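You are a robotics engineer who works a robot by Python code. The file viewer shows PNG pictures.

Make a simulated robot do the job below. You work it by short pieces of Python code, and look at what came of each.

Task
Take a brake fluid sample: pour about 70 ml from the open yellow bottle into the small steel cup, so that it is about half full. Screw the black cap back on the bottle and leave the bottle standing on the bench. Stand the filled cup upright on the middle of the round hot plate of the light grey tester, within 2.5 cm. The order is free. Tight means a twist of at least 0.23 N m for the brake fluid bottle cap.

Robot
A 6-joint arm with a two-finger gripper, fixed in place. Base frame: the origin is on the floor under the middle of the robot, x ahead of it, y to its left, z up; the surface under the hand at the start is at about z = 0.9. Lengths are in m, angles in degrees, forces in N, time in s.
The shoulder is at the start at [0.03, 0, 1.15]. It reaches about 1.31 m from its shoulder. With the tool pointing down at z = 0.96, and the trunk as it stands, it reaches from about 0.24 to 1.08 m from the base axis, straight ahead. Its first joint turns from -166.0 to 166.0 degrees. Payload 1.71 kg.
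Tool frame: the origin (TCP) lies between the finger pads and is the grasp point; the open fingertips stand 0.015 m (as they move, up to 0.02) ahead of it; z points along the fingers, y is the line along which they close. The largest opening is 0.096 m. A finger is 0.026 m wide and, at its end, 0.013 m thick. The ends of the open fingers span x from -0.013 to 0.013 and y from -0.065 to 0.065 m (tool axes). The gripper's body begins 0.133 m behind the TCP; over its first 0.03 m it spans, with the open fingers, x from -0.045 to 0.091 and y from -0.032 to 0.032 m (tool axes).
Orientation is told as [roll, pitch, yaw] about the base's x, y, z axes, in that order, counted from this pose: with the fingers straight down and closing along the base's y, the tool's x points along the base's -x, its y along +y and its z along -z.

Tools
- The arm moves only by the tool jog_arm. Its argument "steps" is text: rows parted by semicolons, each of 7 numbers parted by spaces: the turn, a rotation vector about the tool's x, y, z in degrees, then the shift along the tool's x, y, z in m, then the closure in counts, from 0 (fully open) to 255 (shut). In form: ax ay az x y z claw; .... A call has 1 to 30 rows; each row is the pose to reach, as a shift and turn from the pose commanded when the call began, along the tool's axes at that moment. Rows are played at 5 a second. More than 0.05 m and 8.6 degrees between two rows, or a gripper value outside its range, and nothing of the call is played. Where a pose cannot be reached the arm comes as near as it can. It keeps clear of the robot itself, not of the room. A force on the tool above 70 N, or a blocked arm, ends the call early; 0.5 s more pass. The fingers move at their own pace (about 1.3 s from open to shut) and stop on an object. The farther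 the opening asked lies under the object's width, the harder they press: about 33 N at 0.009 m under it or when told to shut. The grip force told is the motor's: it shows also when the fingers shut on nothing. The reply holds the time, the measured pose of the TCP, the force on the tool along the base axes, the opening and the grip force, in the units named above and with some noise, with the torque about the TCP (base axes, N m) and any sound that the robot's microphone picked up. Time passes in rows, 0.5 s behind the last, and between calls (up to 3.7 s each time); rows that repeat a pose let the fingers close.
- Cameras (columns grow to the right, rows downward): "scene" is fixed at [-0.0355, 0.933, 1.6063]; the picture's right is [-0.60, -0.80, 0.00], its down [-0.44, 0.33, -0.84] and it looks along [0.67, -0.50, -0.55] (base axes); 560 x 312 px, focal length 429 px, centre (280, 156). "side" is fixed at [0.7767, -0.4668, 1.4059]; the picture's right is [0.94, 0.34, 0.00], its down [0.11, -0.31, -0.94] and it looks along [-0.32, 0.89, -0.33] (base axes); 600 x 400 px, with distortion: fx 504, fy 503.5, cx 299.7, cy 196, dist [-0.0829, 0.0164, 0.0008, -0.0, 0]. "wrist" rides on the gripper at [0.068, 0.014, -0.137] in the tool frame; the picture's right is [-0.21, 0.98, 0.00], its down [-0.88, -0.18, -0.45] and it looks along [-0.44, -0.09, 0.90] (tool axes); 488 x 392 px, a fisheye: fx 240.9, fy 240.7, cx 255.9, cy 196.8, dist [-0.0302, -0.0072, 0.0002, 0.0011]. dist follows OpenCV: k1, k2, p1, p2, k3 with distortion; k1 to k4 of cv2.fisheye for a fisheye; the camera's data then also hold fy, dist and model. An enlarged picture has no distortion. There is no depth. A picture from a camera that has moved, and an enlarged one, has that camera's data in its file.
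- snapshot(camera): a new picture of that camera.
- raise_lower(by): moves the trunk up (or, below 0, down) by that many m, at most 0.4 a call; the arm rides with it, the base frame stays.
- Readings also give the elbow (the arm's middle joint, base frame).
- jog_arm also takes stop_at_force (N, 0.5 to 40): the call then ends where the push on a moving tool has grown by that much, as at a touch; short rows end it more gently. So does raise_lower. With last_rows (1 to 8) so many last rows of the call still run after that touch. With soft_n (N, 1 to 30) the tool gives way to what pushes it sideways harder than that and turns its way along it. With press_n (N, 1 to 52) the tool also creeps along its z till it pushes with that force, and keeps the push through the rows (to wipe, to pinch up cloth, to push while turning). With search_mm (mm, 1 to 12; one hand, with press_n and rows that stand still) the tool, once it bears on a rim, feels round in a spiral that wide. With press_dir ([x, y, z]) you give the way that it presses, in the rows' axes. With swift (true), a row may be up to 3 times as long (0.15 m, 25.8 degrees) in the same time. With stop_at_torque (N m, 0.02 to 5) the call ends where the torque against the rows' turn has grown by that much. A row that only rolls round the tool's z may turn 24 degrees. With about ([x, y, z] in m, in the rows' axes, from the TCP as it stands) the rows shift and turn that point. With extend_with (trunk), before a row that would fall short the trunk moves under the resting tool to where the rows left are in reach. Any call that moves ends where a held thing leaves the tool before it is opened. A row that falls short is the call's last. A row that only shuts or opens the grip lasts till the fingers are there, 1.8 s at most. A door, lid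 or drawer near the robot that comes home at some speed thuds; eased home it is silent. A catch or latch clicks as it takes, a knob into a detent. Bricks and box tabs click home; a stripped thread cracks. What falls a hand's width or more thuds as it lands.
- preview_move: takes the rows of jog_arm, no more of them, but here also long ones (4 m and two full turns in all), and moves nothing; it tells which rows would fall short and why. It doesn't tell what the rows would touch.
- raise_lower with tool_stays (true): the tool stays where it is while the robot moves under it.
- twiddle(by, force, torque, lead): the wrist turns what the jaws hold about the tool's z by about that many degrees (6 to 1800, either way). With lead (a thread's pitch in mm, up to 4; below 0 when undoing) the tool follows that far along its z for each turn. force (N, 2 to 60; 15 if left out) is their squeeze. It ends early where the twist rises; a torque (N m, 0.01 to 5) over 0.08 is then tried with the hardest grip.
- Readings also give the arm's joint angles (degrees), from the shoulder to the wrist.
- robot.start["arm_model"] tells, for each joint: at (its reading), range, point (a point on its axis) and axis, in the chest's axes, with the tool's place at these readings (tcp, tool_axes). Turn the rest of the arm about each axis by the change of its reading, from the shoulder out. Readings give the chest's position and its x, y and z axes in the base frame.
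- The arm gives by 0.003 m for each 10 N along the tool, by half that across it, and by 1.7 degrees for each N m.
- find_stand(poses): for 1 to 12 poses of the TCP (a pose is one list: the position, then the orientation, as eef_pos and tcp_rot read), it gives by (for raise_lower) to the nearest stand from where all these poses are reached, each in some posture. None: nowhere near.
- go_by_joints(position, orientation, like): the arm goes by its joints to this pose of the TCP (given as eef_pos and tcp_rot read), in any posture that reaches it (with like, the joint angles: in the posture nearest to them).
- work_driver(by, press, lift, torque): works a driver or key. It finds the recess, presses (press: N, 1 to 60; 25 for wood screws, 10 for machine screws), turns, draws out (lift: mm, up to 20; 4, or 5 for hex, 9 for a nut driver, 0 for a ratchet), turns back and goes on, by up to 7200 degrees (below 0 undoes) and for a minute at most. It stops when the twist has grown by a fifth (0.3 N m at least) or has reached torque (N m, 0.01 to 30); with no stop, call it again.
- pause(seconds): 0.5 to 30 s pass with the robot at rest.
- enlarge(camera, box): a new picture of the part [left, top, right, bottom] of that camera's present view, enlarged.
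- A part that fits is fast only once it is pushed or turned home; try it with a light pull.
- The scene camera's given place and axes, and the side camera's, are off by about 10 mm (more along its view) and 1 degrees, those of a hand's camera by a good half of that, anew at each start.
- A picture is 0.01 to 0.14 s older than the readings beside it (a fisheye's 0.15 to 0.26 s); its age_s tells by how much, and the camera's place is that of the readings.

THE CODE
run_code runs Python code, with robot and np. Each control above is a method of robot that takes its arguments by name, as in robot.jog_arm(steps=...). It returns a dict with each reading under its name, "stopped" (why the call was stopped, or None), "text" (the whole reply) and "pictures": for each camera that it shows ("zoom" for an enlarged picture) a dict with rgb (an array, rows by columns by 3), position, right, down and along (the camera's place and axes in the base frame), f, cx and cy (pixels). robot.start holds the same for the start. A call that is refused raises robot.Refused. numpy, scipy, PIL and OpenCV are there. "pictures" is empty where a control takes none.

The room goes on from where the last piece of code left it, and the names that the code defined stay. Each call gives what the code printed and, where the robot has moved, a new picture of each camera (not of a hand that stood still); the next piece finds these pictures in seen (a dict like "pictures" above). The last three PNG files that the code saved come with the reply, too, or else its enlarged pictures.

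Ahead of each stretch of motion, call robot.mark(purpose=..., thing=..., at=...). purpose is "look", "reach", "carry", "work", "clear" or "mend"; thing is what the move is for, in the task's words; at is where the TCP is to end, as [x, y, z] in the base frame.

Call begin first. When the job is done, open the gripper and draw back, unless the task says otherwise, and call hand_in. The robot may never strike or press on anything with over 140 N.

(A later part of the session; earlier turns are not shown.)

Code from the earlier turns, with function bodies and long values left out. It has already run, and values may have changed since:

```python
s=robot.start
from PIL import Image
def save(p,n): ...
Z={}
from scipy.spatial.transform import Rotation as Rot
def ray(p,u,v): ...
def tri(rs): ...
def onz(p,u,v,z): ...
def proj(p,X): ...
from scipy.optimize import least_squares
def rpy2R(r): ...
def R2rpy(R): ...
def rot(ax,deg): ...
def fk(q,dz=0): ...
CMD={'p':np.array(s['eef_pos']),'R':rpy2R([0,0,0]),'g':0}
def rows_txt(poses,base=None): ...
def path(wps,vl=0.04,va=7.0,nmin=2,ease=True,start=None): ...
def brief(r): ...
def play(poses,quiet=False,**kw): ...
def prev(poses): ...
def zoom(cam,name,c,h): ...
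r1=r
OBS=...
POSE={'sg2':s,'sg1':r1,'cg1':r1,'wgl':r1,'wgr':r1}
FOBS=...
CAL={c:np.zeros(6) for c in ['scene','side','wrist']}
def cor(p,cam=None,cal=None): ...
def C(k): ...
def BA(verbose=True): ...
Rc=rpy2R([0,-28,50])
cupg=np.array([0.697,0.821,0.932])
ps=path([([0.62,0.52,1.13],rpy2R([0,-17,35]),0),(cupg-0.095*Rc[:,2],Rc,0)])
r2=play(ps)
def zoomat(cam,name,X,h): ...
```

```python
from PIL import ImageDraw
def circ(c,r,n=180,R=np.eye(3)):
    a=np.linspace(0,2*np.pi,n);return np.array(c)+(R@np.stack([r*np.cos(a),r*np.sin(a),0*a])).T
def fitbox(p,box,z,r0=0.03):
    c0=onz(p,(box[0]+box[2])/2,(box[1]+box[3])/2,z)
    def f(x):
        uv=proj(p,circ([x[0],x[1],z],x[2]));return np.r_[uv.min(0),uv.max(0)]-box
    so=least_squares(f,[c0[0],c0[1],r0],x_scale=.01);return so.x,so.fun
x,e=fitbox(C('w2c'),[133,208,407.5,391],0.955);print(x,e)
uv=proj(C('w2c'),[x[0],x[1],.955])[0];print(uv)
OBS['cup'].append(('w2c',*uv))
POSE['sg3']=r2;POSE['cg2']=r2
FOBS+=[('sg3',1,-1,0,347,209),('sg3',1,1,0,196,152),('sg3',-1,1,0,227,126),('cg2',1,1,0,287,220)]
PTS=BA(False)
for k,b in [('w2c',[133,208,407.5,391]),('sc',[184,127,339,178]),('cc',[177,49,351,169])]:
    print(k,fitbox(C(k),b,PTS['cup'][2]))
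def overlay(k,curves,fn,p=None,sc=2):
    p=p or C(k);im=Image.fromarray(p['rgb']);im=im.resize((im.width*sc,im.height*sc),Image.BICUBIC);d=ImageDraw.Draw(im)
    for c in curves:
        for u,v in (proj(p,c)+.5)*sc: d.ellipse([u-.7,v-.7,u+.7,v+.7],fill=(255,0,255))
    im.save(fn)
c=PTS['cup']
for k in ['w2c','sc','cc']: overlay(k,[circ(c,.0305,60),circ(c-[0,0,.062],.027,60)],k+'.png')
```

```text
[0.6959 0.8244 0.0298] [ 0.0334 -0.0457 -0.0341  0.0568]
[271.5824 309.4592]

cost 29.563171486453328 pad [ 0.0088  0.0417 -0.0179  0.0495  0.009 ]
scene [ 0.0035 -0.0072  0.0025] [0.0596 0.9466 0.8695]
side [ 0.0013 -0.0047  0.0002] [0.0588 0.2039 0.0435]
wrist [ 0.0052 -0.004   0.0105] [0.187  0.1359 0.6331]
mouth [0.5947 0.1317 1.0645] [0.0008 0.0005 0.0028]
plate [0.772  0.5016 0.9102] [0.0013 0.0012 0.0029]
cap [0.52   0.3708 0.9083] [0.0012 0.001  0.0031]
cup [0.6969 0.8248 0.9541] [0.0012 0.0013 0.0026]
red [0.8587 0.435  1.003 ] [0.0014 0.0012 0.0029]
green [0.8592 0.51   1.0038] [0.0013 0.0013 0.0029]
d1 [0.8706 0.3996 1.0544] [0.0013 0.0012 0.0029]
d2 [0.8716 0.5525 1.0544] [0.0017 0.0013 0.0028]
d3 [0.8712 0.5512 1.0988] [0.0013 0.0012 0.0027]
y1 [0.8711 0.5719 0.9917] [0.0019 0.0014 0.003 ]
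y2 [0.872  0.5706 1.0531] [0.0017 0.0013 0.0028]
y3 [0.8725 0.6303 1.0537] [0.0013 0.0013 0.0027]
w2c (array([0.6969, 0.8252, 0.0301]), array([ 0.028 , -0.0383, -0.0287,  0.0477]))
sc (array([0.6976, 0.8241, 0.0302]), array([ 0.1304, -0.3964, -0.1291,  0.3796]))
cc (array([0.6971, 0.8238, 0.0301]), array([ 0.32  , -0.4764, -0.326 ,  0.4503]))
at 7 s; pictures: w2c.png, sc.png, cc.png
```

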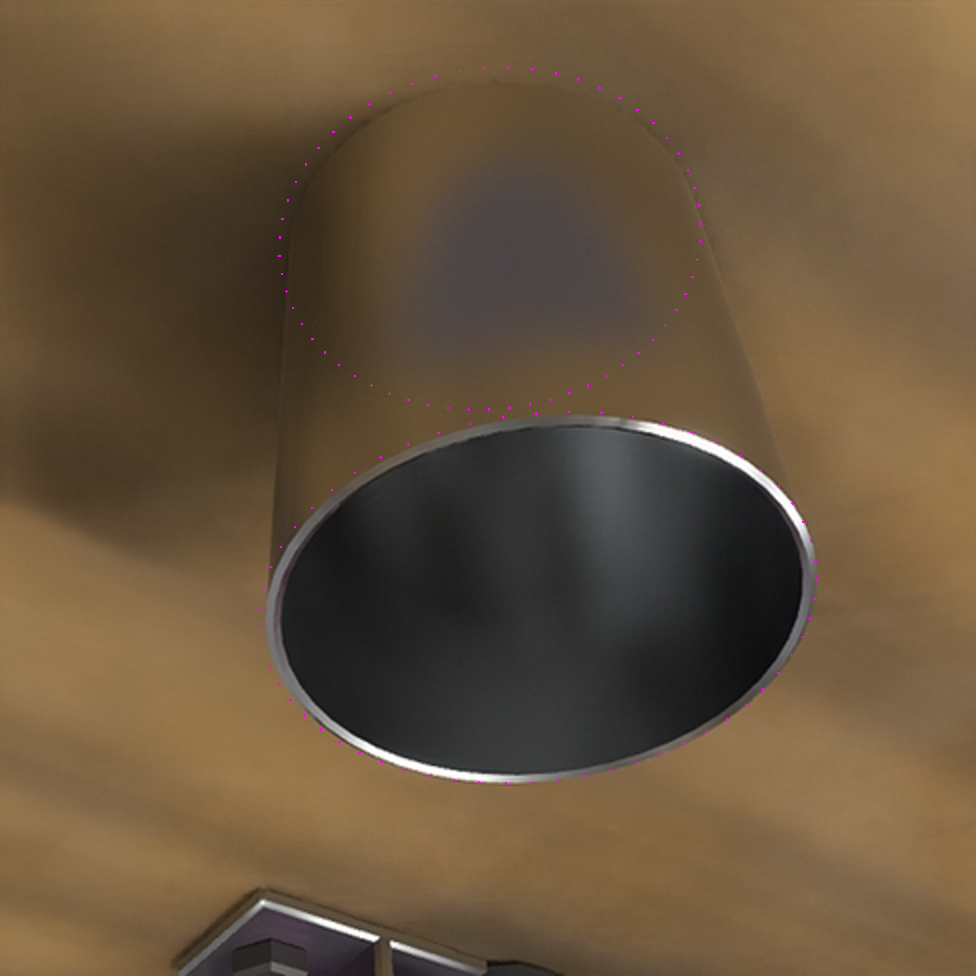

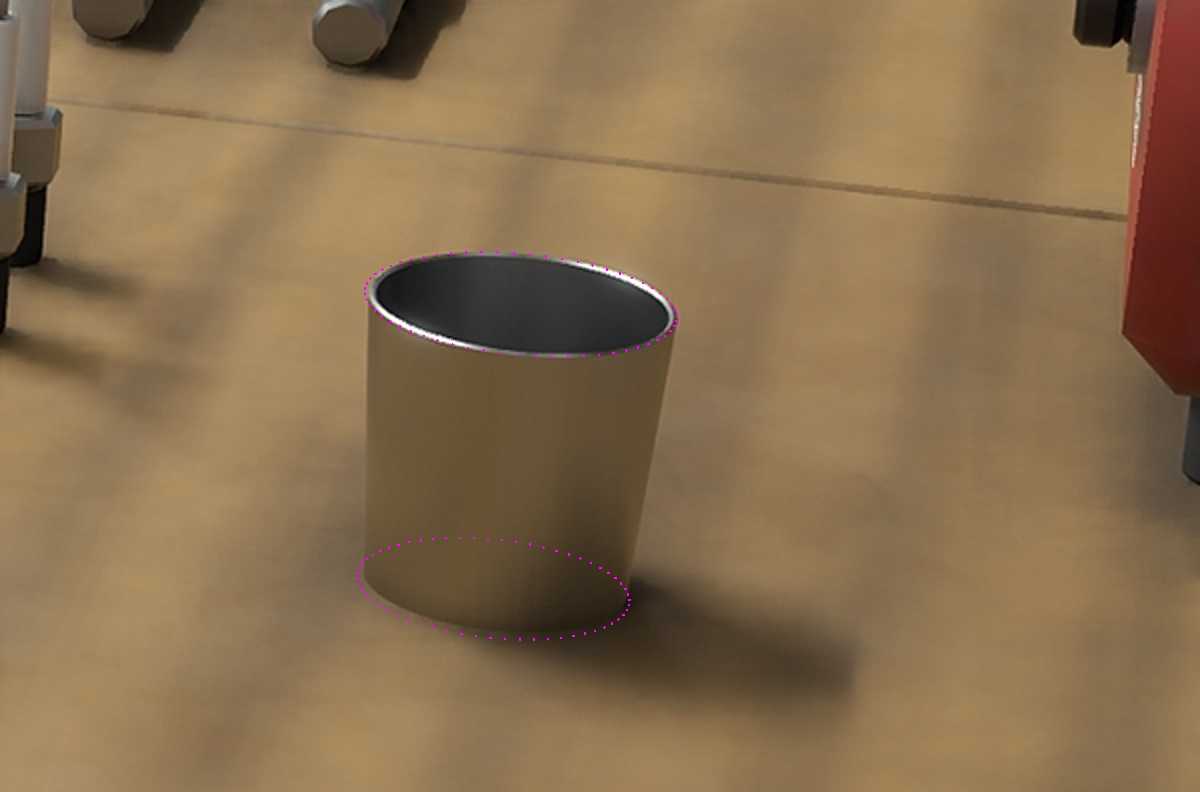

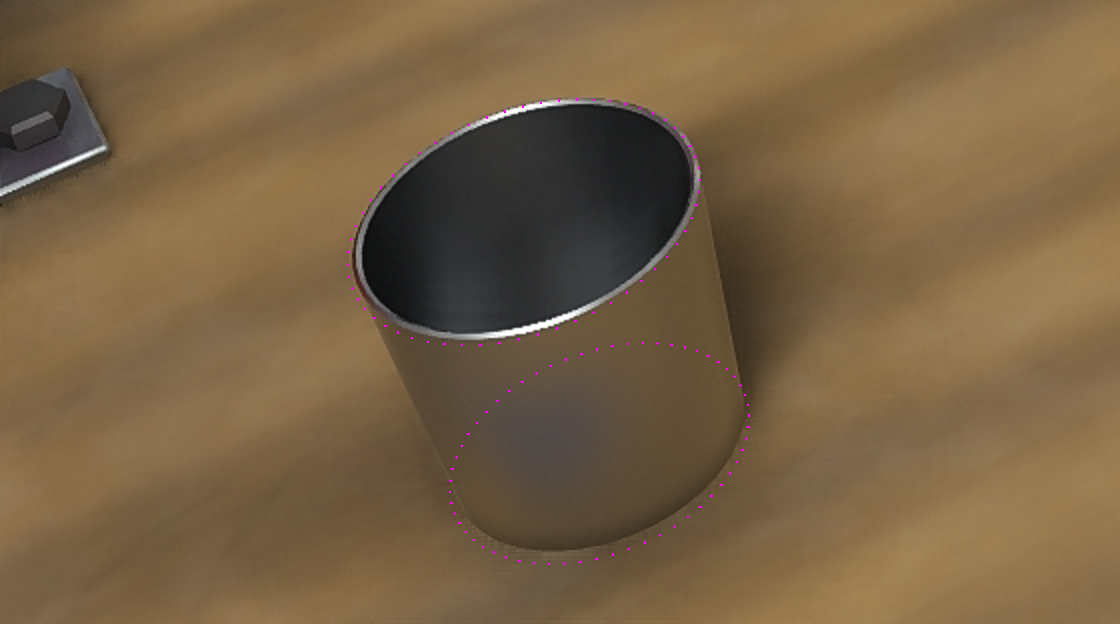

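```python
az=np.array([np.cos(np.radians(50)),np.sin(np.radians(50)),0])
cupg=np.array([0.697,0.8247,0.932])+0.004*az
ps=path([(cupg,Rc,15)],vl=0.028)+[(cupg,Rc,135)]
r=play(ps)
```

```text
clock: 9.5
eef_pos: [0.6987, 0.8279, 0.9319]
tcp_rot: [0.2, -27.9, 49.8]
force: [0.3, 0.8, 0.0]
torque: [-0.02, -0.03, 0.01]
grip_width: 0.0666
gripper_force: 29.8
joint angles: [-52.1, 60.6, 0.0, 120.0, -1.7, 61.6, 2.4]
joints allow a turn about the tool's z of: [170.0, -170.0]
trunk travel left (down, up): [-0.317, 0.073]
cmd [0.6996 0.8278 0.932 ] [  0. -28.  50.]
at 10 s; pictures: scene, wrist, side
```

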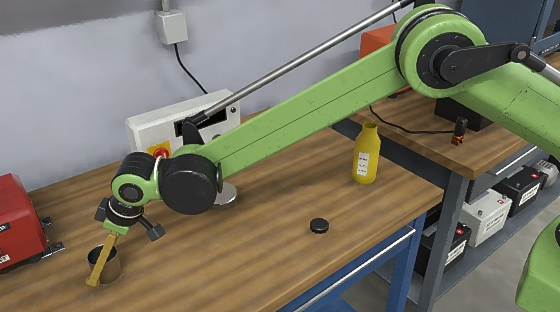

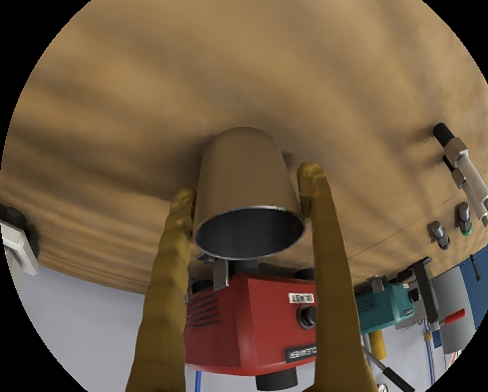

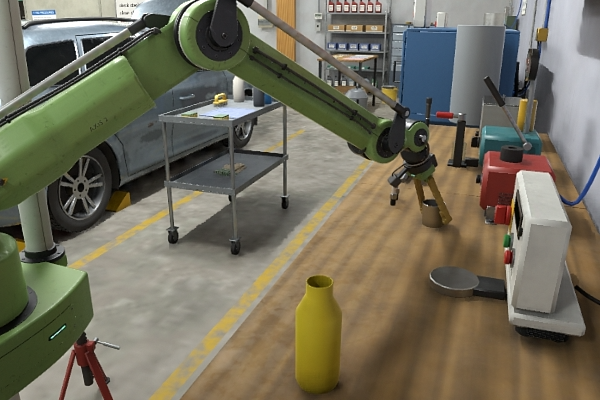

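```python
zoomat('wrist','w3c',[0.697,0.8247,0.935],85)
Rp=rpy2R([0,-28,33]);az=np.array([np.cos(np.radians(33)),np.sin(np.radians(33)),0])
plg=np.array([0.772,0.5016,0.932+0.0162])+0.004*az
robot.mark(purpose='carry',thing='small steel cup',at=plg.tolist())
ps=path([(cupg+[-0.002,-0.015,0.04],rpy2R([0,-28,49]),135),([0.725,0.66,1.005],rpy2R([0,-28,42]),135),(plg+[-0.004,0.015,0.042],rpy2R([0,-28,33.5]),135),(plg+[0,0,0.014],Rp,135)],vl=0.033)
print(len(ps));r=play(ps)
zoomat('wrist','w4c',plg+[0,0,0.0],90);zoomat('scene','c4',[.772,.5016,.935],47);zoomat('side','s4',[.772,.5016,.935],60);
```

```text
14
clock: 12.8
eef_pos: [0.7719, 0.5046, 0.9634]
tcp_rot: [0.1, -27.7, 33.0]
force: [-0.5, -0.4, -0.4]
torque: [0.02, -0.02, 0.0]
grip_width: 0.0666
gripper_force: 32.9
joint angles: [-35.2, 42.2, 0.0, 134.4, -1.7, 61.5, 2.5]
joints allow a turn about the tool's z of: [170.0, -170.0]
trunk travel left (down, up): [-0.317, 0.073]
cmd [0.7754 0.5038 0.9622] [  0. -28.  33.]
at 13 s; pictures: scene, wrist, side, 046_zoom.png, 048_zoom.png, 050_zoom.png
```

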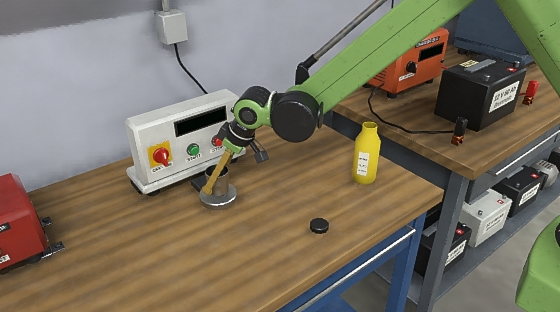

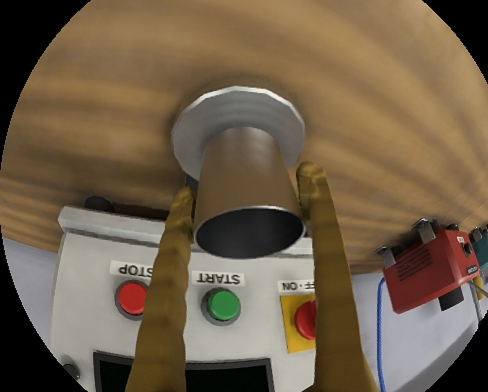

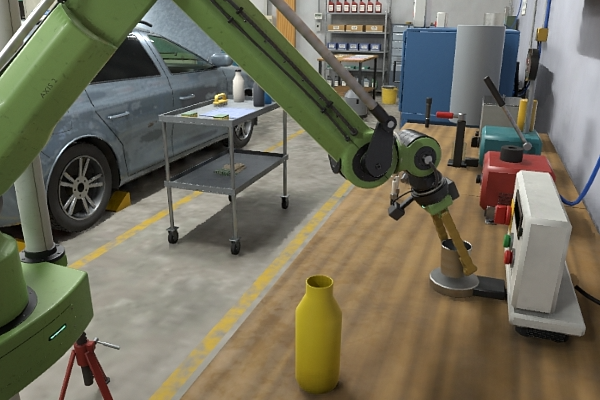

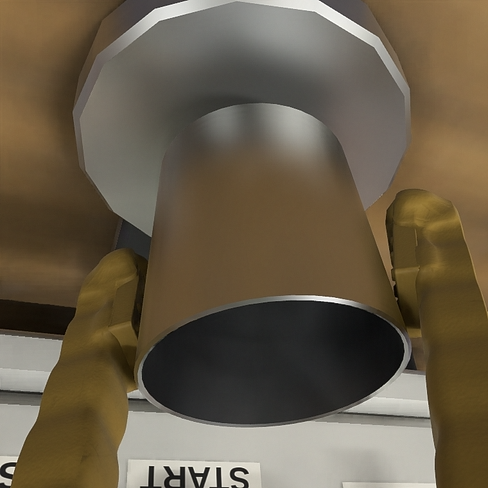

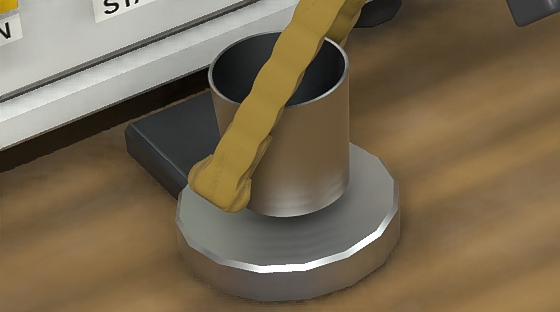

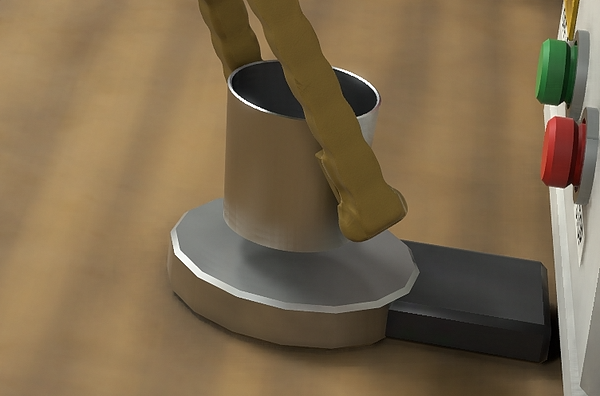

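```python
X,e=tri([ray(C('c4'),279,68),ray(C('s4'),304,89.5)]);print(X,e)
print(fitbox(C('w4c'),[135,295,411,428],X[2]), Z['w4c']['position'], r['pictures']['wrist']['position'] if r['pictures'] else None)
ps=[(plg+[0,0,dz],Rp,135) for dz in [0.009,0.005,0.003,0.001,-0.0005,-0.002,-0.003]]
r=play(ps,stop_at_force=3)
```

```text
[0.7686 0.5004 0.9852] [0.0004, 0.0004]
(array([0.7741, 0.5057, 0.0315]), array([-0.362 ,  0.6571,  0.3762, -0.9562])) [0.6613 0.4494 1.0541] None
clock: 14.2
eef_pos: [0.7726, 0.5036, 0.951]
tcp_rot: [0.1, -27.7, 33.0]
force: [0.6, -0.1, 1.3]
torque: [0.04, 0.02, 0.0]
grip_width: 0.0666
gripper_force: 32.8
joint angles: [-35.1, 43.2, 0.0, 135.5, -1.7, 61.5, 2.4]
joints allow a turn about the tool's z of: [170.0, -170.0]
trunk travel left (down, up): [-0.317, 0.073]
stopped in row 5: the force on the tool changed by as much as was asked; the commanded pose now lies on the row's line, as far along as the tool got
cmd [0.7726 0.5036 0.951 ] [  0.1 -27.7  33. ]
at 14 s; pictures: scene, wrist, side
```

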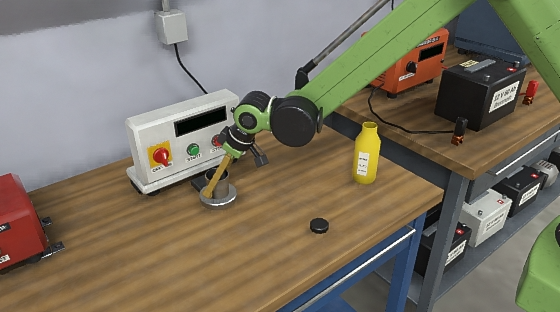

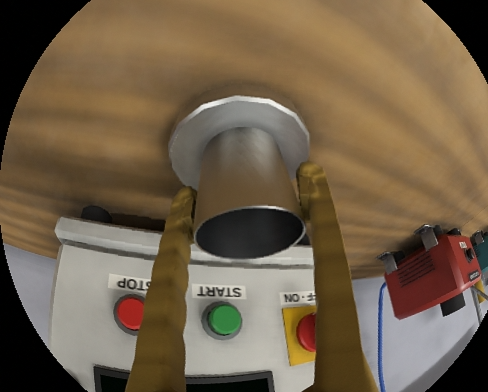

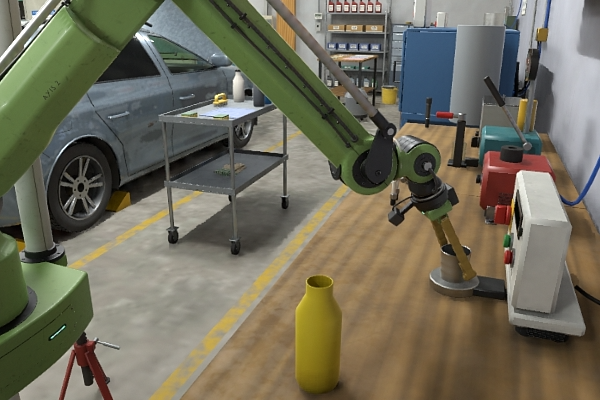

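```python
CMD.update(p=np.array([plg[0],plg[1],0.951]),R=Rp)
r5=r
zoomat('wrist','w5c',plg+[0,0,-0.012],95);zoomat('scene','c5',[.772,.5016,.935],47);zoomat('side','s5',[.772,.5016,.935],60);
print(Z['w5c']['position'],np.array(r['eef_pos'])+rpy2R(r['tcp_rot'])@[0.068,0.014,-0.137])
```

```text
[0.6608 0.4479 1.0416] [0.6612 0.4477 1.0407]
at 14 s; pictures: 055_zoom.png, 057_zoom.png, 059_zoom.png
```

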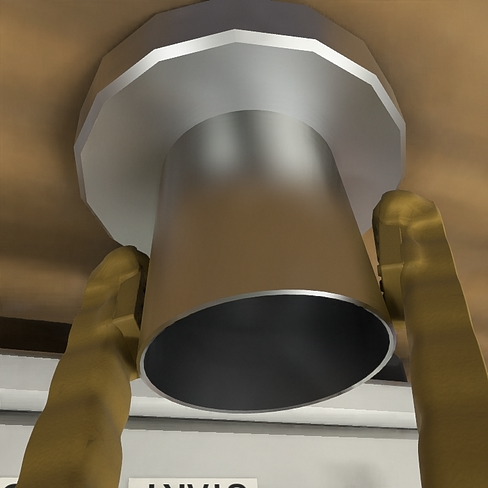

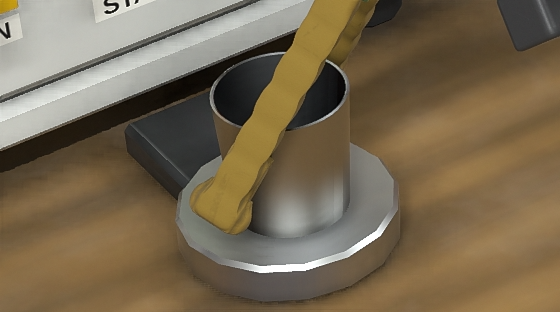

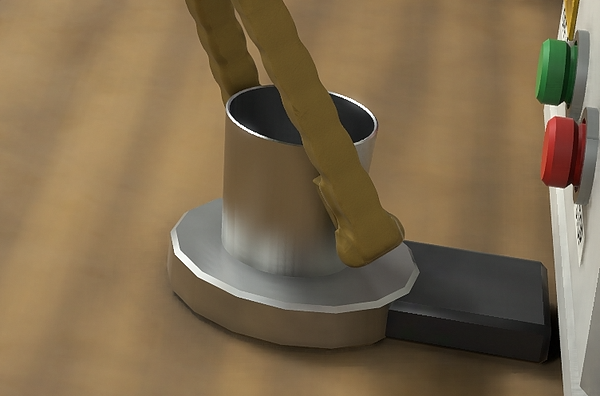

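```python
BOX={'cup':('rc',[('w2c',[133,208,407.5,391]),('sc',[184,127,339,178]),('cc',[177,49,351,169])]),
'cup5':('rc',[('w5c',[139,289.5,396,412])]),
'mouth':('rm',[('w1b',[95.5,212,271.5,386]),('wb2',[242.5,252.5,364.5,369]),('sb',[259.5,41,336,79]),('cb',[270,45,329,72])])}
OBS['cup5']=[('c5',280,91),('s5',302,115)]
OBS['mouth']=OBS['mouth'][:2];OBS['cup']=OBS['cup'][:2]
def BA(verbose=True):
    names=list(OBS);rn=sorted({b[0] for b in BOX.values()});n0=23+len(rn)
    x0=np.r_[CAL['scene'],CAL['side'],CAL['wrist'],[.009,.042,-.017,.05,.01],[.025]*len(rn),np.concatenate([tri([ray(C(k),u,v) for k,u,v in OBS[n]])[0] for n in names])]
    used={o[0] for n in names for o in OBS[n]}|{f[0] for f in FOBS}|{k for b in BOX.values() for k,_ in b[1]}
    def res(x,pr=False):
        cal={'scene':x[:6],'side':x[6:12],'wrist':x[12:18]};o=[]
        for c,sc in [('scene',1),('side',1),('wrist',.7)]:
            o+=list(cal[c]/np.array([.007,.007,.014,.012,.012,.012])/sc)
        a,b,c,b2,c2=x[18:23]
        o+=[(a-.009)/.002,((b+b2)/2-.047)/.003,(c+c2)/2/.006]
        cc={k:cor(Z[k],cal=cal) for k in used}
        for i,n in enumerate(names):
            X=x[n0+3*i:n0+3+3*i]
            for k,u,v in OBS[n]:
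                e=proj(cc[k],X)[0]-[u,v];sg=np.hypot(1.5,Z[k]['f']*(0.002 if Z[k]['cam']=='wrist' else 0.0004));o+=list(e/sg)
                if pr: print(n,k,e.round(1),end=' | ')
            if n in BOX:
                for k,bx in BOX[n][1]:
                    uv=proj(cc[k],circ(X,x[23+rn.index(BOX[n][0])]));e=np.r_[uv.min(0),uv.max(0)]-bx
                    sg=np.hypot(1.5,Z[k]['f']*(0.002 if Z[k]['cam']=='wrist' else 0.0004))
                    o+=list((e[:2]+e[2:])/2/sg)+list((e[2:]-e[:2])/1.5)
                    if pr: print(n,k,e.round(1),end=' | ')
        for k,sx,sy,lo,u,v in FOBS:
            X=np.array(POSE[k]['eef_pos'])+rpy2R(POSE[k]['tcp_rot'])@[sx*a,sy*(b2 if lo else b),c2 if lo else c]
            e=proj(cc[k],X)[0]-[u,v];o+=list(e/(8 if lo else 3))
            if pr: print(k,e.round(1),end=' | ')
        return np.array(o)
    so=least_squares(res,x0,x_scale=0.01);x=so.x
    sd=np.sqrt(np.diag(np.linalg.inv(so.jac.T@so.jac)))
    if verbose: res(x,True)
    CAL.update(scene=x[:6],side=x[6:12],wrist=x[12:18])
    print('\ncost',so.cost,'pad',x[18:23],dict(zip(rn,x[23:n0].round(4))))
    for c in CAL: print(c,CAL[c][:3],np.degrees(CAL[c][3:]))
    P={n:x[n0+3*i:n0+3+3*i] for i,n in enumerate(names)}
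    for i,n in enumerate(names): print(n,P[n],sd[n0+3*i:n0+3+3*i])
    return P
PTS=BA(True)
m=PTS['mouth'];zb=0.8945
prof=[(0,.019),(-.024,.019),(-.046,.0325),(-.16,.0325),(-.17,.029)]
for k in ['sb','cb','w1b']: overlay(k,[circ(m+[0,0,dz],rr,60) for dz,rr in prof],k+'.png')
```

```text
mouth sb [-0.4 -0.5] | mouth cb [-0.3 -0.2] | mouth w1b [ 1.2 -1.2  1.6 -1.1] | mouth wb2 [-1.6  2.  -1.3  1.7] | mouth sb [ 0.   0.2 -0.3 -0.2] | mouth cb [ 0.3 -0.3 -0.7  0.3] | plate sp [-1.8 -0.4] | plate cp [-0.7  0.6] | plate wb [-1.2  2.9] | plate w1p [-0.2  1.8] | cap ck [0.6 0.4] | cap wb [1.  1.2] | cap w1k [-0.2  0. ] | cup sc [-0.9 -0.2] | cup cc [-0.5 -0.7] | cup w2c [-2.6 -0.3 -2.3 -0.4] | cup sc [-0.6 -0.6 -1.4  0.3] | cup cc [-1.1  0.5 -1.4  1.4] | red w1p [ 1.4 -1.4] | red ct [2.2 1.5] | red st [ 1.9 -1. ] | green w1p [2.4 0.2] | green ct [2.5 1.9] | green st [ 1.9 -0.3] | d1 w1p [ 0.7 -0.8] | d1 ct [-0.6 -1.7] | d1 st [-0.4  0.9] | d2 w1p [-0.  -0.1] | d2 ct [-0. -0.] | d3 w1p [ 0.  -1.5] | d3 ct [0.5 0.3] | d3 st [ 0.9 -1.1] | y1 w1p [-0.3 -1.9] | y1 ct [-0.6 -1.1] | y2 w1p [-0.  -0.5] | y2 ct [-0.1 -0.3] | y3 w1p [ 1.  -0.3] | y3 ct [ 0.3 -0.3] | y3 st [0.4 0.7] | cup5 c5 [-1.7 -1. ] | cup5 s5 [-1.1 -0.8] | cup5 w5c [-0.7 -0.8 -0.9 -1.1] | wgl [-1.4 -0.1] | wgl [0.8 0.1] | wgr [-0.5  3. ] | wgr [ 1.8 -0.2] | sg2 [0.4 0.1] | sg2 [1.1 0.9] | cg1 [-0.9 -1.9] | cg1 [-0.4  2.1] | sg1 [-2.5  2. ] | wgl [ 3.  -8.5] | wgr [ 1.1 -6.1] | sg2 [ 2.7 -6.2] | sg2 [ 0.8 -5.8] | cg1 [-1.1 -2.9] | cg1 [-1.3 -1.7] | sg3 [0.7 1.4] | sg3 [0.9 1.4] | sg3 [1.3 1.8] | cg2 [ 3.5 -0.8] | 
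cost 26.51947631159771 pad [ 0.0088  0.0416 -0.0199  0.0493  0.007 ] {'rc': np.float64(0.0301), 'rm': np.float64(0.0192)}
scene [ 0.0066 -0.0055  0.0021] [0.2491 0.7707 0.9106]
side [ 0.0016 -0.0076  0.0004] [-0.0462  0.1735 -0.1871]
wrist [ 0.0049 -0.0033  0.0089] [0.0824 0.2218 0.5847]
mouth [0.5954 0.1318 1.0664] [0.0007 0.0006 0.0029]
plate [0.7722 0.5018 0.9129] [0.0013 0.0012 0.0028]
cap [0.5203 0.3709 0.9105] [0.0011 0.001  0.0033]
cup [0.6965 0.824  0.9561] [0.0011 0.0013 0.0026]
red [0.8585 0.4354 1.0059] [0.0014 0.0012 0.0027]
green [0.8588 0.5104 1.0067] [0.0014 0.0013 0.0026]
d1 [0.8702 0.4001 1.0573] [0.0013 0.0012 0.0026]
d2 [0.8712 0.5528 1.0572] [0.0018 0.0013 0.0026]
d3 [0.8705 0.5515 1.1016] [0.0013 0.0012 0.0024]
y1 [0.8707 0.5722 0.9945] [0.002  0.0014 0.0028]
y2 [0.8715 0.5709 1.0559] [0.0018 0.0013 0.0026]
y3 [0.8718 0.6306 1.0566] [0.0014 0.0013 0.0025]
cup5 [0.7686 0.5017 0.9764] [0.0012 0.0008 0.0026]
at 14 s; pictures: sb.png, cb.png, w1b.png
```

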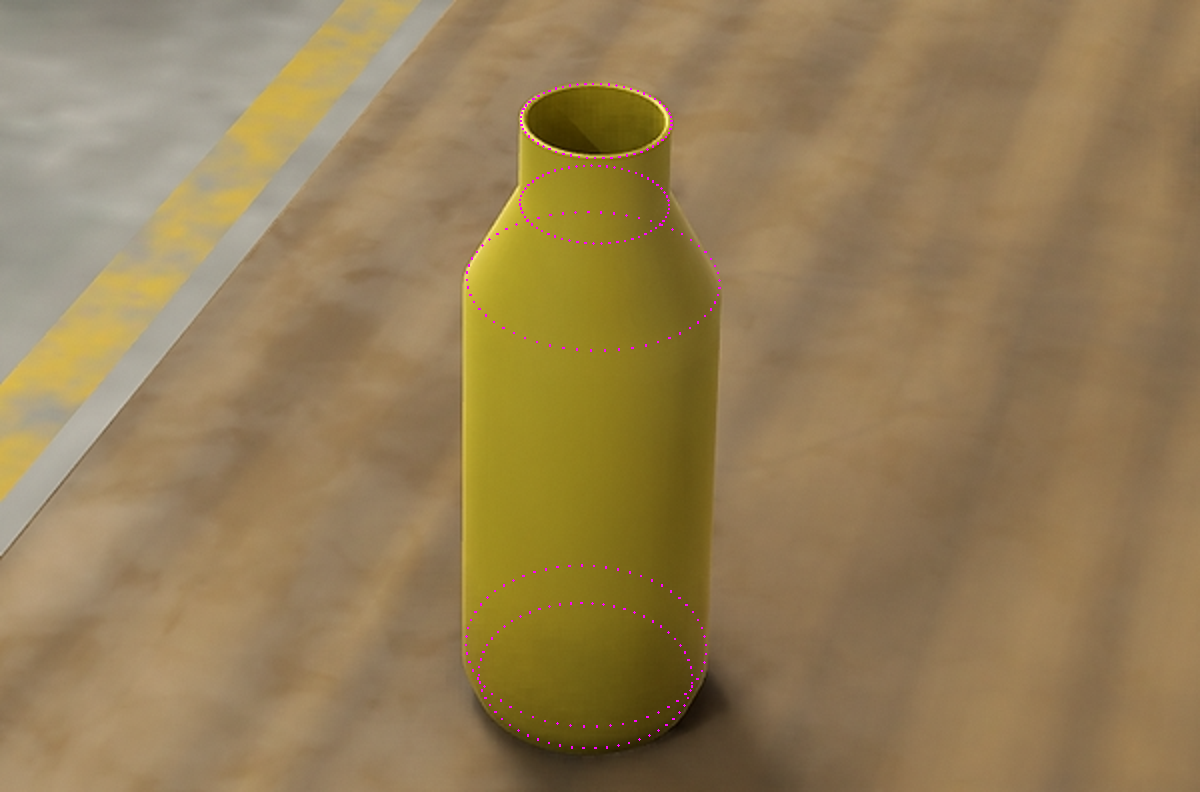

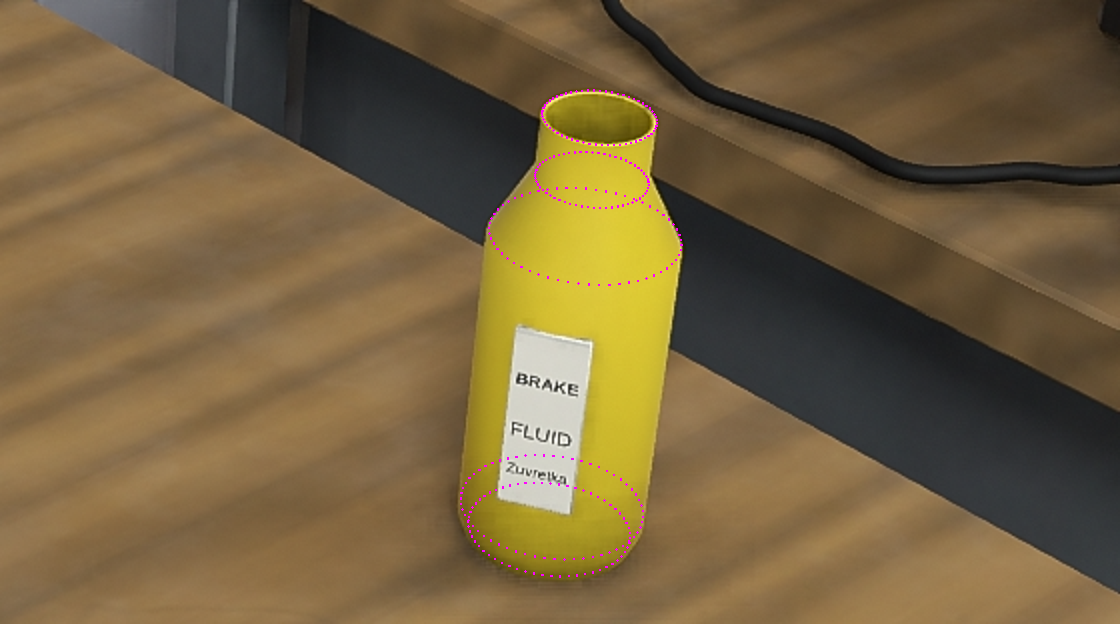

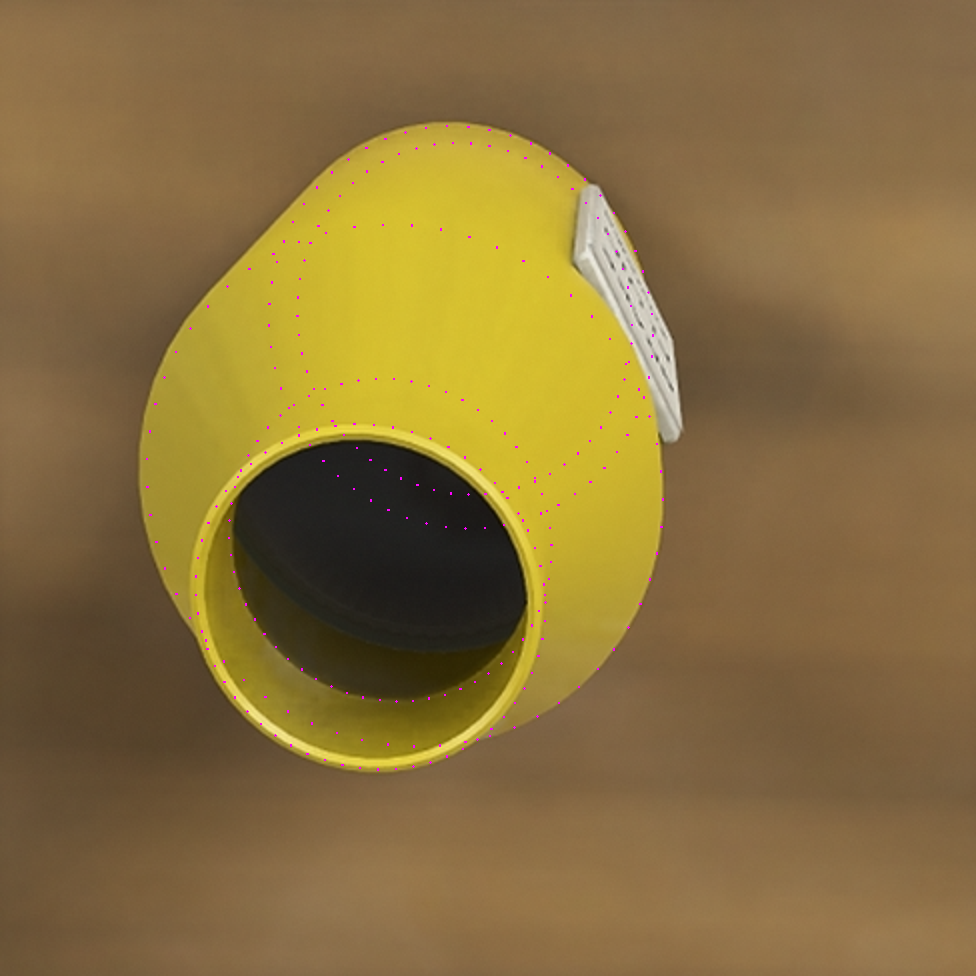

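```python
p=C('w1b');x,_=fitbox(p,[95.5,212,271.5,386],m[2]);print(x)
for dz in [-.07,-.08,-.085,-.09,-.1]:
    print(dz,[round(np.linalg.norm(onz(p,u/2,v/2,m[2]+dz)[:2]-x[:2]),4) for u,v in [(240,540),(300,603),(380,643),(440,652),(505,645)]])
# voxel model, z from the mouth downwards
zs=np.arange(-0.170,0,0.001)+.0005
rr=np.interp(zs,[-.170,-.162,-.046,-.021,0],[.028,.0318,.0318,.018,.018])
def vol(th,h=0):
    t=np.radians(th)
    # liquid where z*cos - x*sin < -0.018*sin + h
    x0=(zs*np.cos(t)+.018*np.sin(t)-h)/np.sin(t)
    u=np.clip(x0/rr,-1,1)
    return (rr**2*(np.arccos(u)-u*np.sqrt(1-u*u))).sum()*.001*1e6
for d in [.08,.085,.09,.095]: print(d,(np.pi*rr[zs<-d]**2).sum()*1e3)
print([(th,round(vol(th))) for th in range(50,95,2)])
```

```text
[0.5957 0.1315 0.0191]
-0.07 [np.float64(0.0274), np.float64(0.0265), np.float64(0.0264), np.float64(0.027), np.float64(0.0282)]
-0.08 [np.float64(0.03), np.float64(0.0296), np.float64(0.0297), np.float64(0.03), np.float64(0.0308)]
-0.085 [np.float64(0.0314), np.float64(0.0311), np.float64(0.0313), np.float64(0.0316), np.float64(0.0322)]
-0.09 [np.float64(0.0327), np.float64(0.0327), np.float64(0.0329), np.float64(0.0331), np.float64(0.0335)]
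-0.1 [np.float64(0.0355), np.float64(0.0359), np.float64(0.0361), np.float64(0.0362), np.float64(0.0363)]
0.08 283.0048332145938
0.085 267.1203124395131
0.09 251.23579166443238
0.095 235.35127088935167
[(50, 431), (52, 427), (54, 422), (56, 417), (58, 411), (60, 403), (62, 395), (64, 386), (66, 375), (68, 362), (70, 346), (72, 327), (74, 303), (76, 276), (78, 246), (80, 215), (82, 183), (84, 152), (86, 122), (88, 94), (90, 67), (92, 43), (94, 24)]
at 14 s; pictures: none, as the robot has not moved
```

```python
AL=28;AZB=-58
Rb=rpy2R([0,-(90-AL),AZB]);bax=np.array([0.5955,0.1317,0.970]);bg=bax+0.003*Rb[:,2]
MOUTH_T=Rb.T@(np.array([0.5955,0.1317,1.0664])-bg)
CUP=np.array([0.7686,0.5017,0.9755])
def pourpose(th,H,back,psi=5,g=140,side=0.):
    a=np.array([np.cos(np.radians(psi)),np.sin(np.radians(psi)),0]);d=np.array([-a[1],a[0],0])
    T=rot(a,-th);R=T@rpy2R([0,-(90-AL),psi])
    lip=CUP+[0,0,H]-back*d+side*a
    return lip-T@d*0.0192-R@MOUTH_T,R,g
pp=[(bg-0.085*Rb[:,2],Rb,0),(bg,Rb,0),pourpose(30,.10,.06),pourpose(60,.035,.018),pourpose(75,.018,.012),pourpose(90,.015,.012)]
for p_,R_,g_ in pp: print(p_,R2rpy(R_),robot.find_stand(poses=[[*map(float,p_),*map(float,R2rpy(R_))]])['text'])
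p0=CMD['p'].copy()
ps=[(p0,Rp,20)]+path([(p0-0.07*Rp[:,2],rpy2R([0,-30,31]),0),([0.62,0.36,1.06],rpy2R([0,-48,-18]),0),(bg-0.09*Rb[:,2],Rb,0)],start=(p0,Rp,20))
print(len(ps));prev(ps+[(bg,Rb,0)])
for p_,R_,g_ in ps: print(p_,R2rpy(R_).round(0),p_+R_@[0,.065,.015],p_+R_@[0,-.065,.015])
```

```text
[0.5571 0.1931 1.0085] [ -0. -62. -58.] by: 0.0
[0.5969 0.1295 0.9686] [ -0. -62. -58.] by: 0.0
[0.7822 0.3769 1.0004] [-50.8838 -49.8763  48.2396] by: 0.0
[0.781  0.3901 0.9782] [-74.8344 -26.198   63.4515] by: 0.0
[0.781  0.3909 0.9867] [-82.8302 -13.2102  66.1687] by: 0.0
[0.7808 0.3925 1.0097] [-90.   0.  67.] by: 0.0
18
every row is in reach
[0.7754 0.5038 0.951 ] [  0. -28.  33.] [0.7459 0.5621 0.9378] [0.8167 0.4531 0.9378]
[0.7687 0.4998 0.9694] [  0. -28.  33.] [0.7395 0.5584 0.9562] [0.8099 0.4491 0.9561]
[0.7566 0.4921 1.    ] [  0. -29.  32.] [0.7285 0.5512 0.987 ] [0.7972 0.4408 0.9868]
[0.7318 0.4738 1.0239] [ -0. -31.  29.] [0.7079 0.5346 1.0106] [0.7695 0.4202 1.0116]
[0.7092 0.4558 1.0364] [ -1. -34.  23.] [0.6929 0.519  1.0227] [0.7412 0.3984 1.0252]
[0.6914 0.4406 1.0442] [ -2. -36.  16.] [0.683  0.5053 1.0304] [0.7171 0.3799 1.0338]
[0.6756 0.4261 1.0499] [ -2. -39.  10.] [0.6753 0.4914 1.0363] [0.6946 0.3629 1.04  ]
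[0.661  0.4115 1.0541] [ -2. -41.   3.] [0.6686 0.4765 1.041 ] [0.673  0.3466 1.0446]
[0.6471 0.3963 1.0572] [ -2. -43.  -4.] [0.6626 0.4599 1.0448] [0.652  0.3304 1.0477]
[0.6336 0.3797 1.0592] [ -1. -46. -11.] [0.6568 0.4412 1.0479] [0.6314 0.3137 1.0495]
[0.6203 0.3605 1.06  ] [ -0. -48. -18.] [0.6508 0.419  1.0499] [0.611  0.2952 1.05  ]
[0.6073 0.3381 1.0585] [  1. -50. -25.] [0.6447 0.3926 1.0495] [0.591  0.2742 1.0483]
[0.5951 0.3136 1.0539] [  1. -52. -32.] [0.6388 0.3633 1.0455] [0.5719 0.2518 1.0441]
[0.5838 0.2874 1.0468] [  1. -55. -38.] [0.6331 0.3315 1.0387] [0.554  0.2284 1.0376]
[0.5735 0.2598 1.0374] [  0. -57. -44.] [0.6278 0.2979 1.0295] [0.5374 0.2044 1.029 ]
[0.5642 0.2312 1.0261] [  0. -59. -51.] [0.6226 0.2625 1.0184] [0.5223 0.1799 1.0184]
[0.5579 0.2089 1.0164] [ -0. -61. -55.] [0.6189 0.235  1.0091] [0.5119 0.1612 1.0092]
[0.5548 0.1968 1.0108] [  0. -62. -58.] [0.6169 0.2201 1.0038] [0.5067 0.1512 1.0038]
at 14 s; pictures: scene, wrist, side
```

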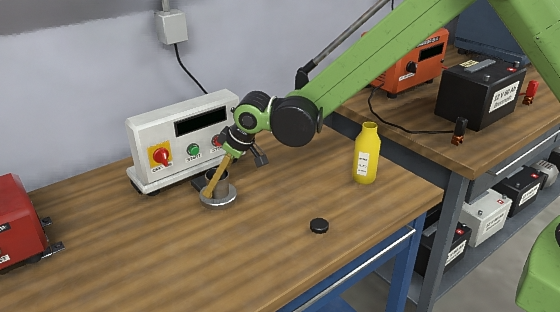

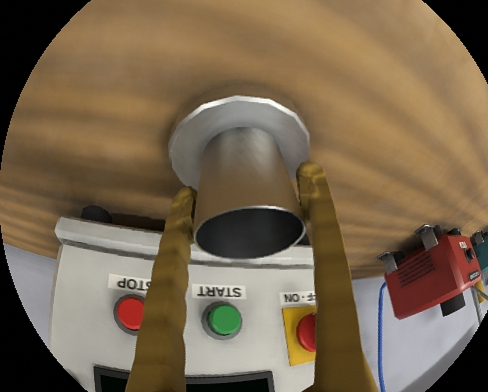

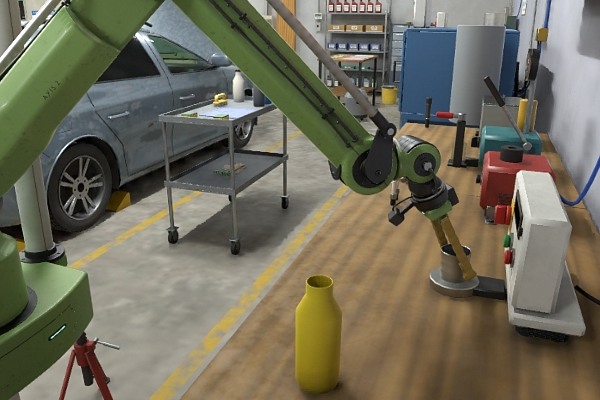

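```python
robot.mark(purpose='clear',thing='small steel cup',at=ps[3][0].tolist())
r=play(ps[:4],quiet=True);print(r['stopped'],r['grip_width'],r['force'])
if r['stopped'] is None:
    robot.mark(purpose='reach',thing='yellow bottle',at=bg.tolist())
    r=play(ps[4:]);r6=r
    zoomat('wrist','w6b',[0.5955,0.1317,0.99],125);zoomat('scene','c6',[.772,.5016,.945],47);zoomat('side','s6',[.772,.5016,.945],60);
```

```text
None 0.0958 [0.2, 0.0, -0.1]
clock: 19.3
eef_pos: [0.5522, 0.1959, 1.0111]
tcp_rot: [-0.3, -62.0, -57.7]
force: [-0.9, -0.8, 1.0]
torque: [-0.02, 0.0, -0.06]
grip_width: 0.0958
gripper_force: 0.1
joint angles: [-44.9, 33.5, 0.0, 158.5, -61.9, 100.9, 96.5]
joints allow a turn about the tool's z of: [70.0, -260.0]
trunk travel left (down, up): [-0.317, 0.073]
cmd [0.5548 0.1968 1.0108] [  0. -62. -58.]
at 19 s; pictures: scene, wrist, side, 071_zoom.png, 073_zoom.png, 075_zoom.png
```

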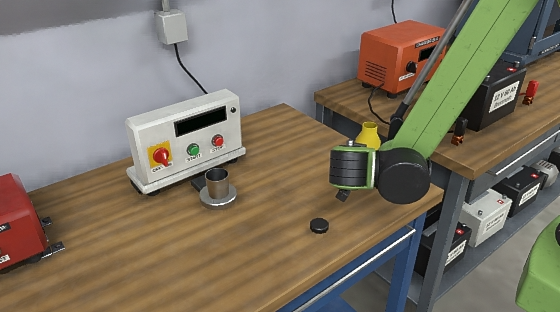

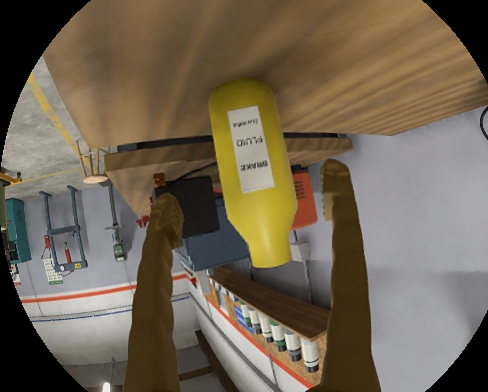

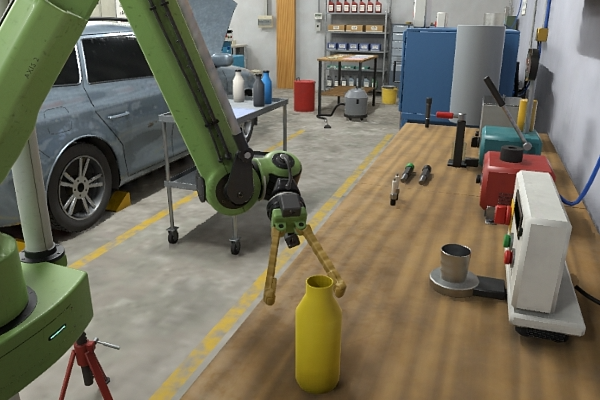

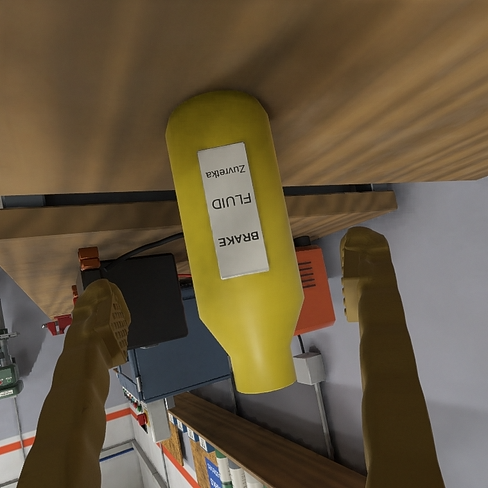

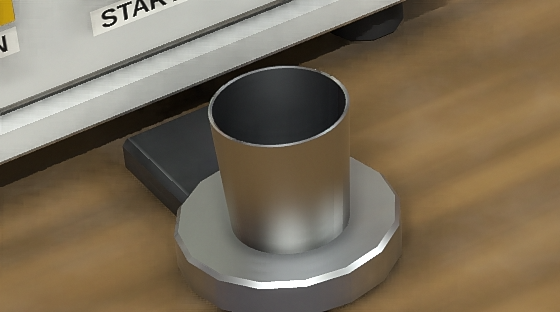

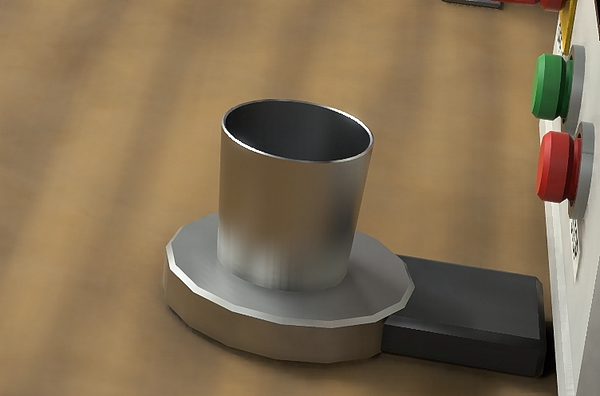

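```python
CUP,e=tri([ray(C('c6'),279,106),ray(C('s6'),297.5,131)]);print(CUP,e)
prof=[(0,.0192),(-.021,.0192),(-.046,.033),(-.163,.033),(-.172,.029)]
m=np.array([0.5955,0.1317,1.0664])
overlay('w6b',[circ(m+[0,0,dz],rr_,60) for dz,rr_ in prof],'w6b.png')
zoomat('side','sg6',r6['eef_pos'],70);save(Z['sg6'],'sg6.png')
print(proj(C('sg6'),[np.array(r6['eef_pos'])+rpy2R(r6['tcp_rot'])@[-.0088,sy*.0416,-.02] for sy in (-1,1)]))
```

```text
[0.7689 0.5015 0.9753] [0.0003, 0.0003]
[[187.1415 151.5507]
 [402.6876 129.9567]]
at 19 s; pictures: w6b.png, sg6.png
```

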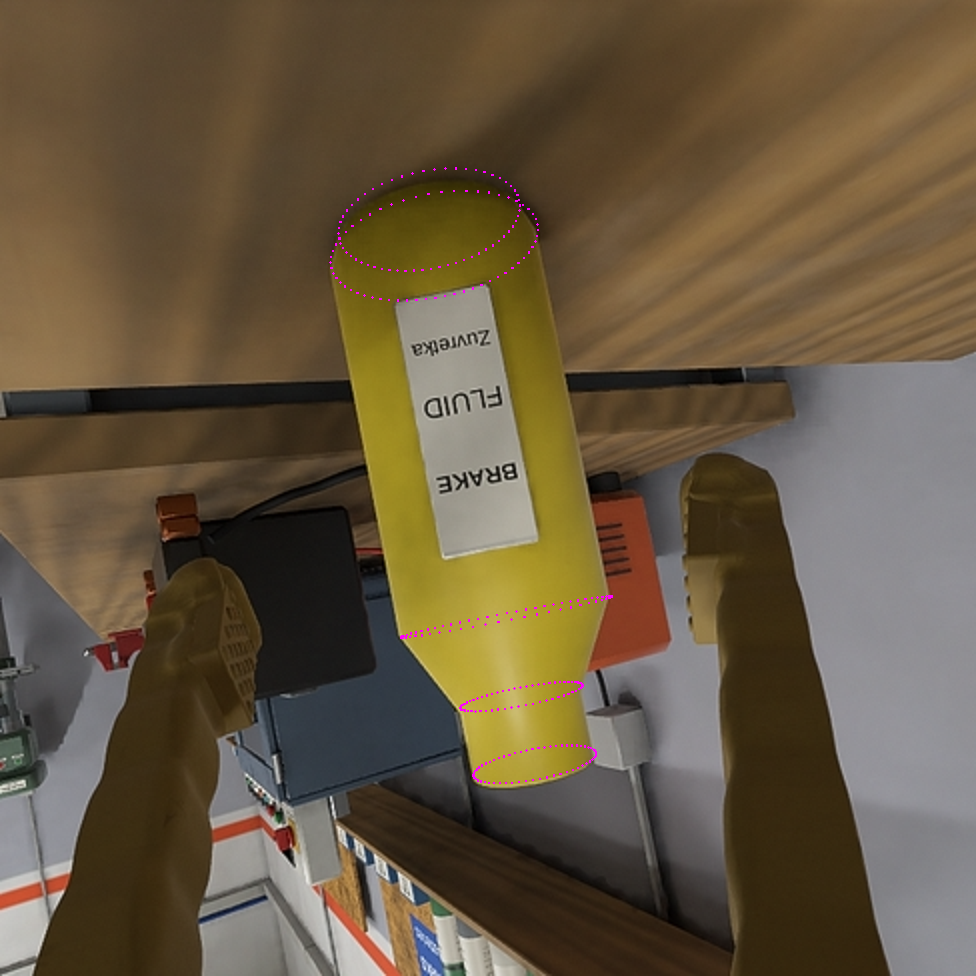

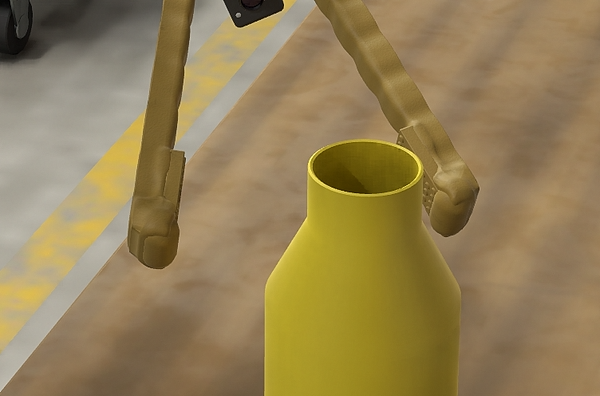

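```python
def sync(r): CMD['p']=np.array(r['eef_pos'])
sync(r6)
ps=path([(bg,Rb,0)],vl=0.028)+[(bg,Rb,125)]
r=play(ps);r7=r
zoomat('wrist','w7b',[0.5955,0.1317,0.99],150);zoomat('side','s7b',[0.5955,0.1317,0.99],110);
```

```text
clock: 22.3
eef_pos: [0.5965, 0.1311, 0.9698]
tcp_rot: [-0.7, -62.0, -57.2]
force: [-0.2, -2.9, 5.1]
torque: [-0.03, 0.04, -0.05]
grip_width: 0.0683
gripper_force: 33.1
joint angles: [-36.5, 38.9, 0.0, 164.4, -62.4, 93.6, 92.4]
joints allow a turn about the tool's z of: [80.0, -260.0]
trunk travel left (down, up): [-0.317, 0.073]
cmd [0.5969 0.1295 0.9686] [ -0. -62. -58.]
at 22 s; pictures: scene, wrist, side, 081_zoom.png, 083_zoom.png
```

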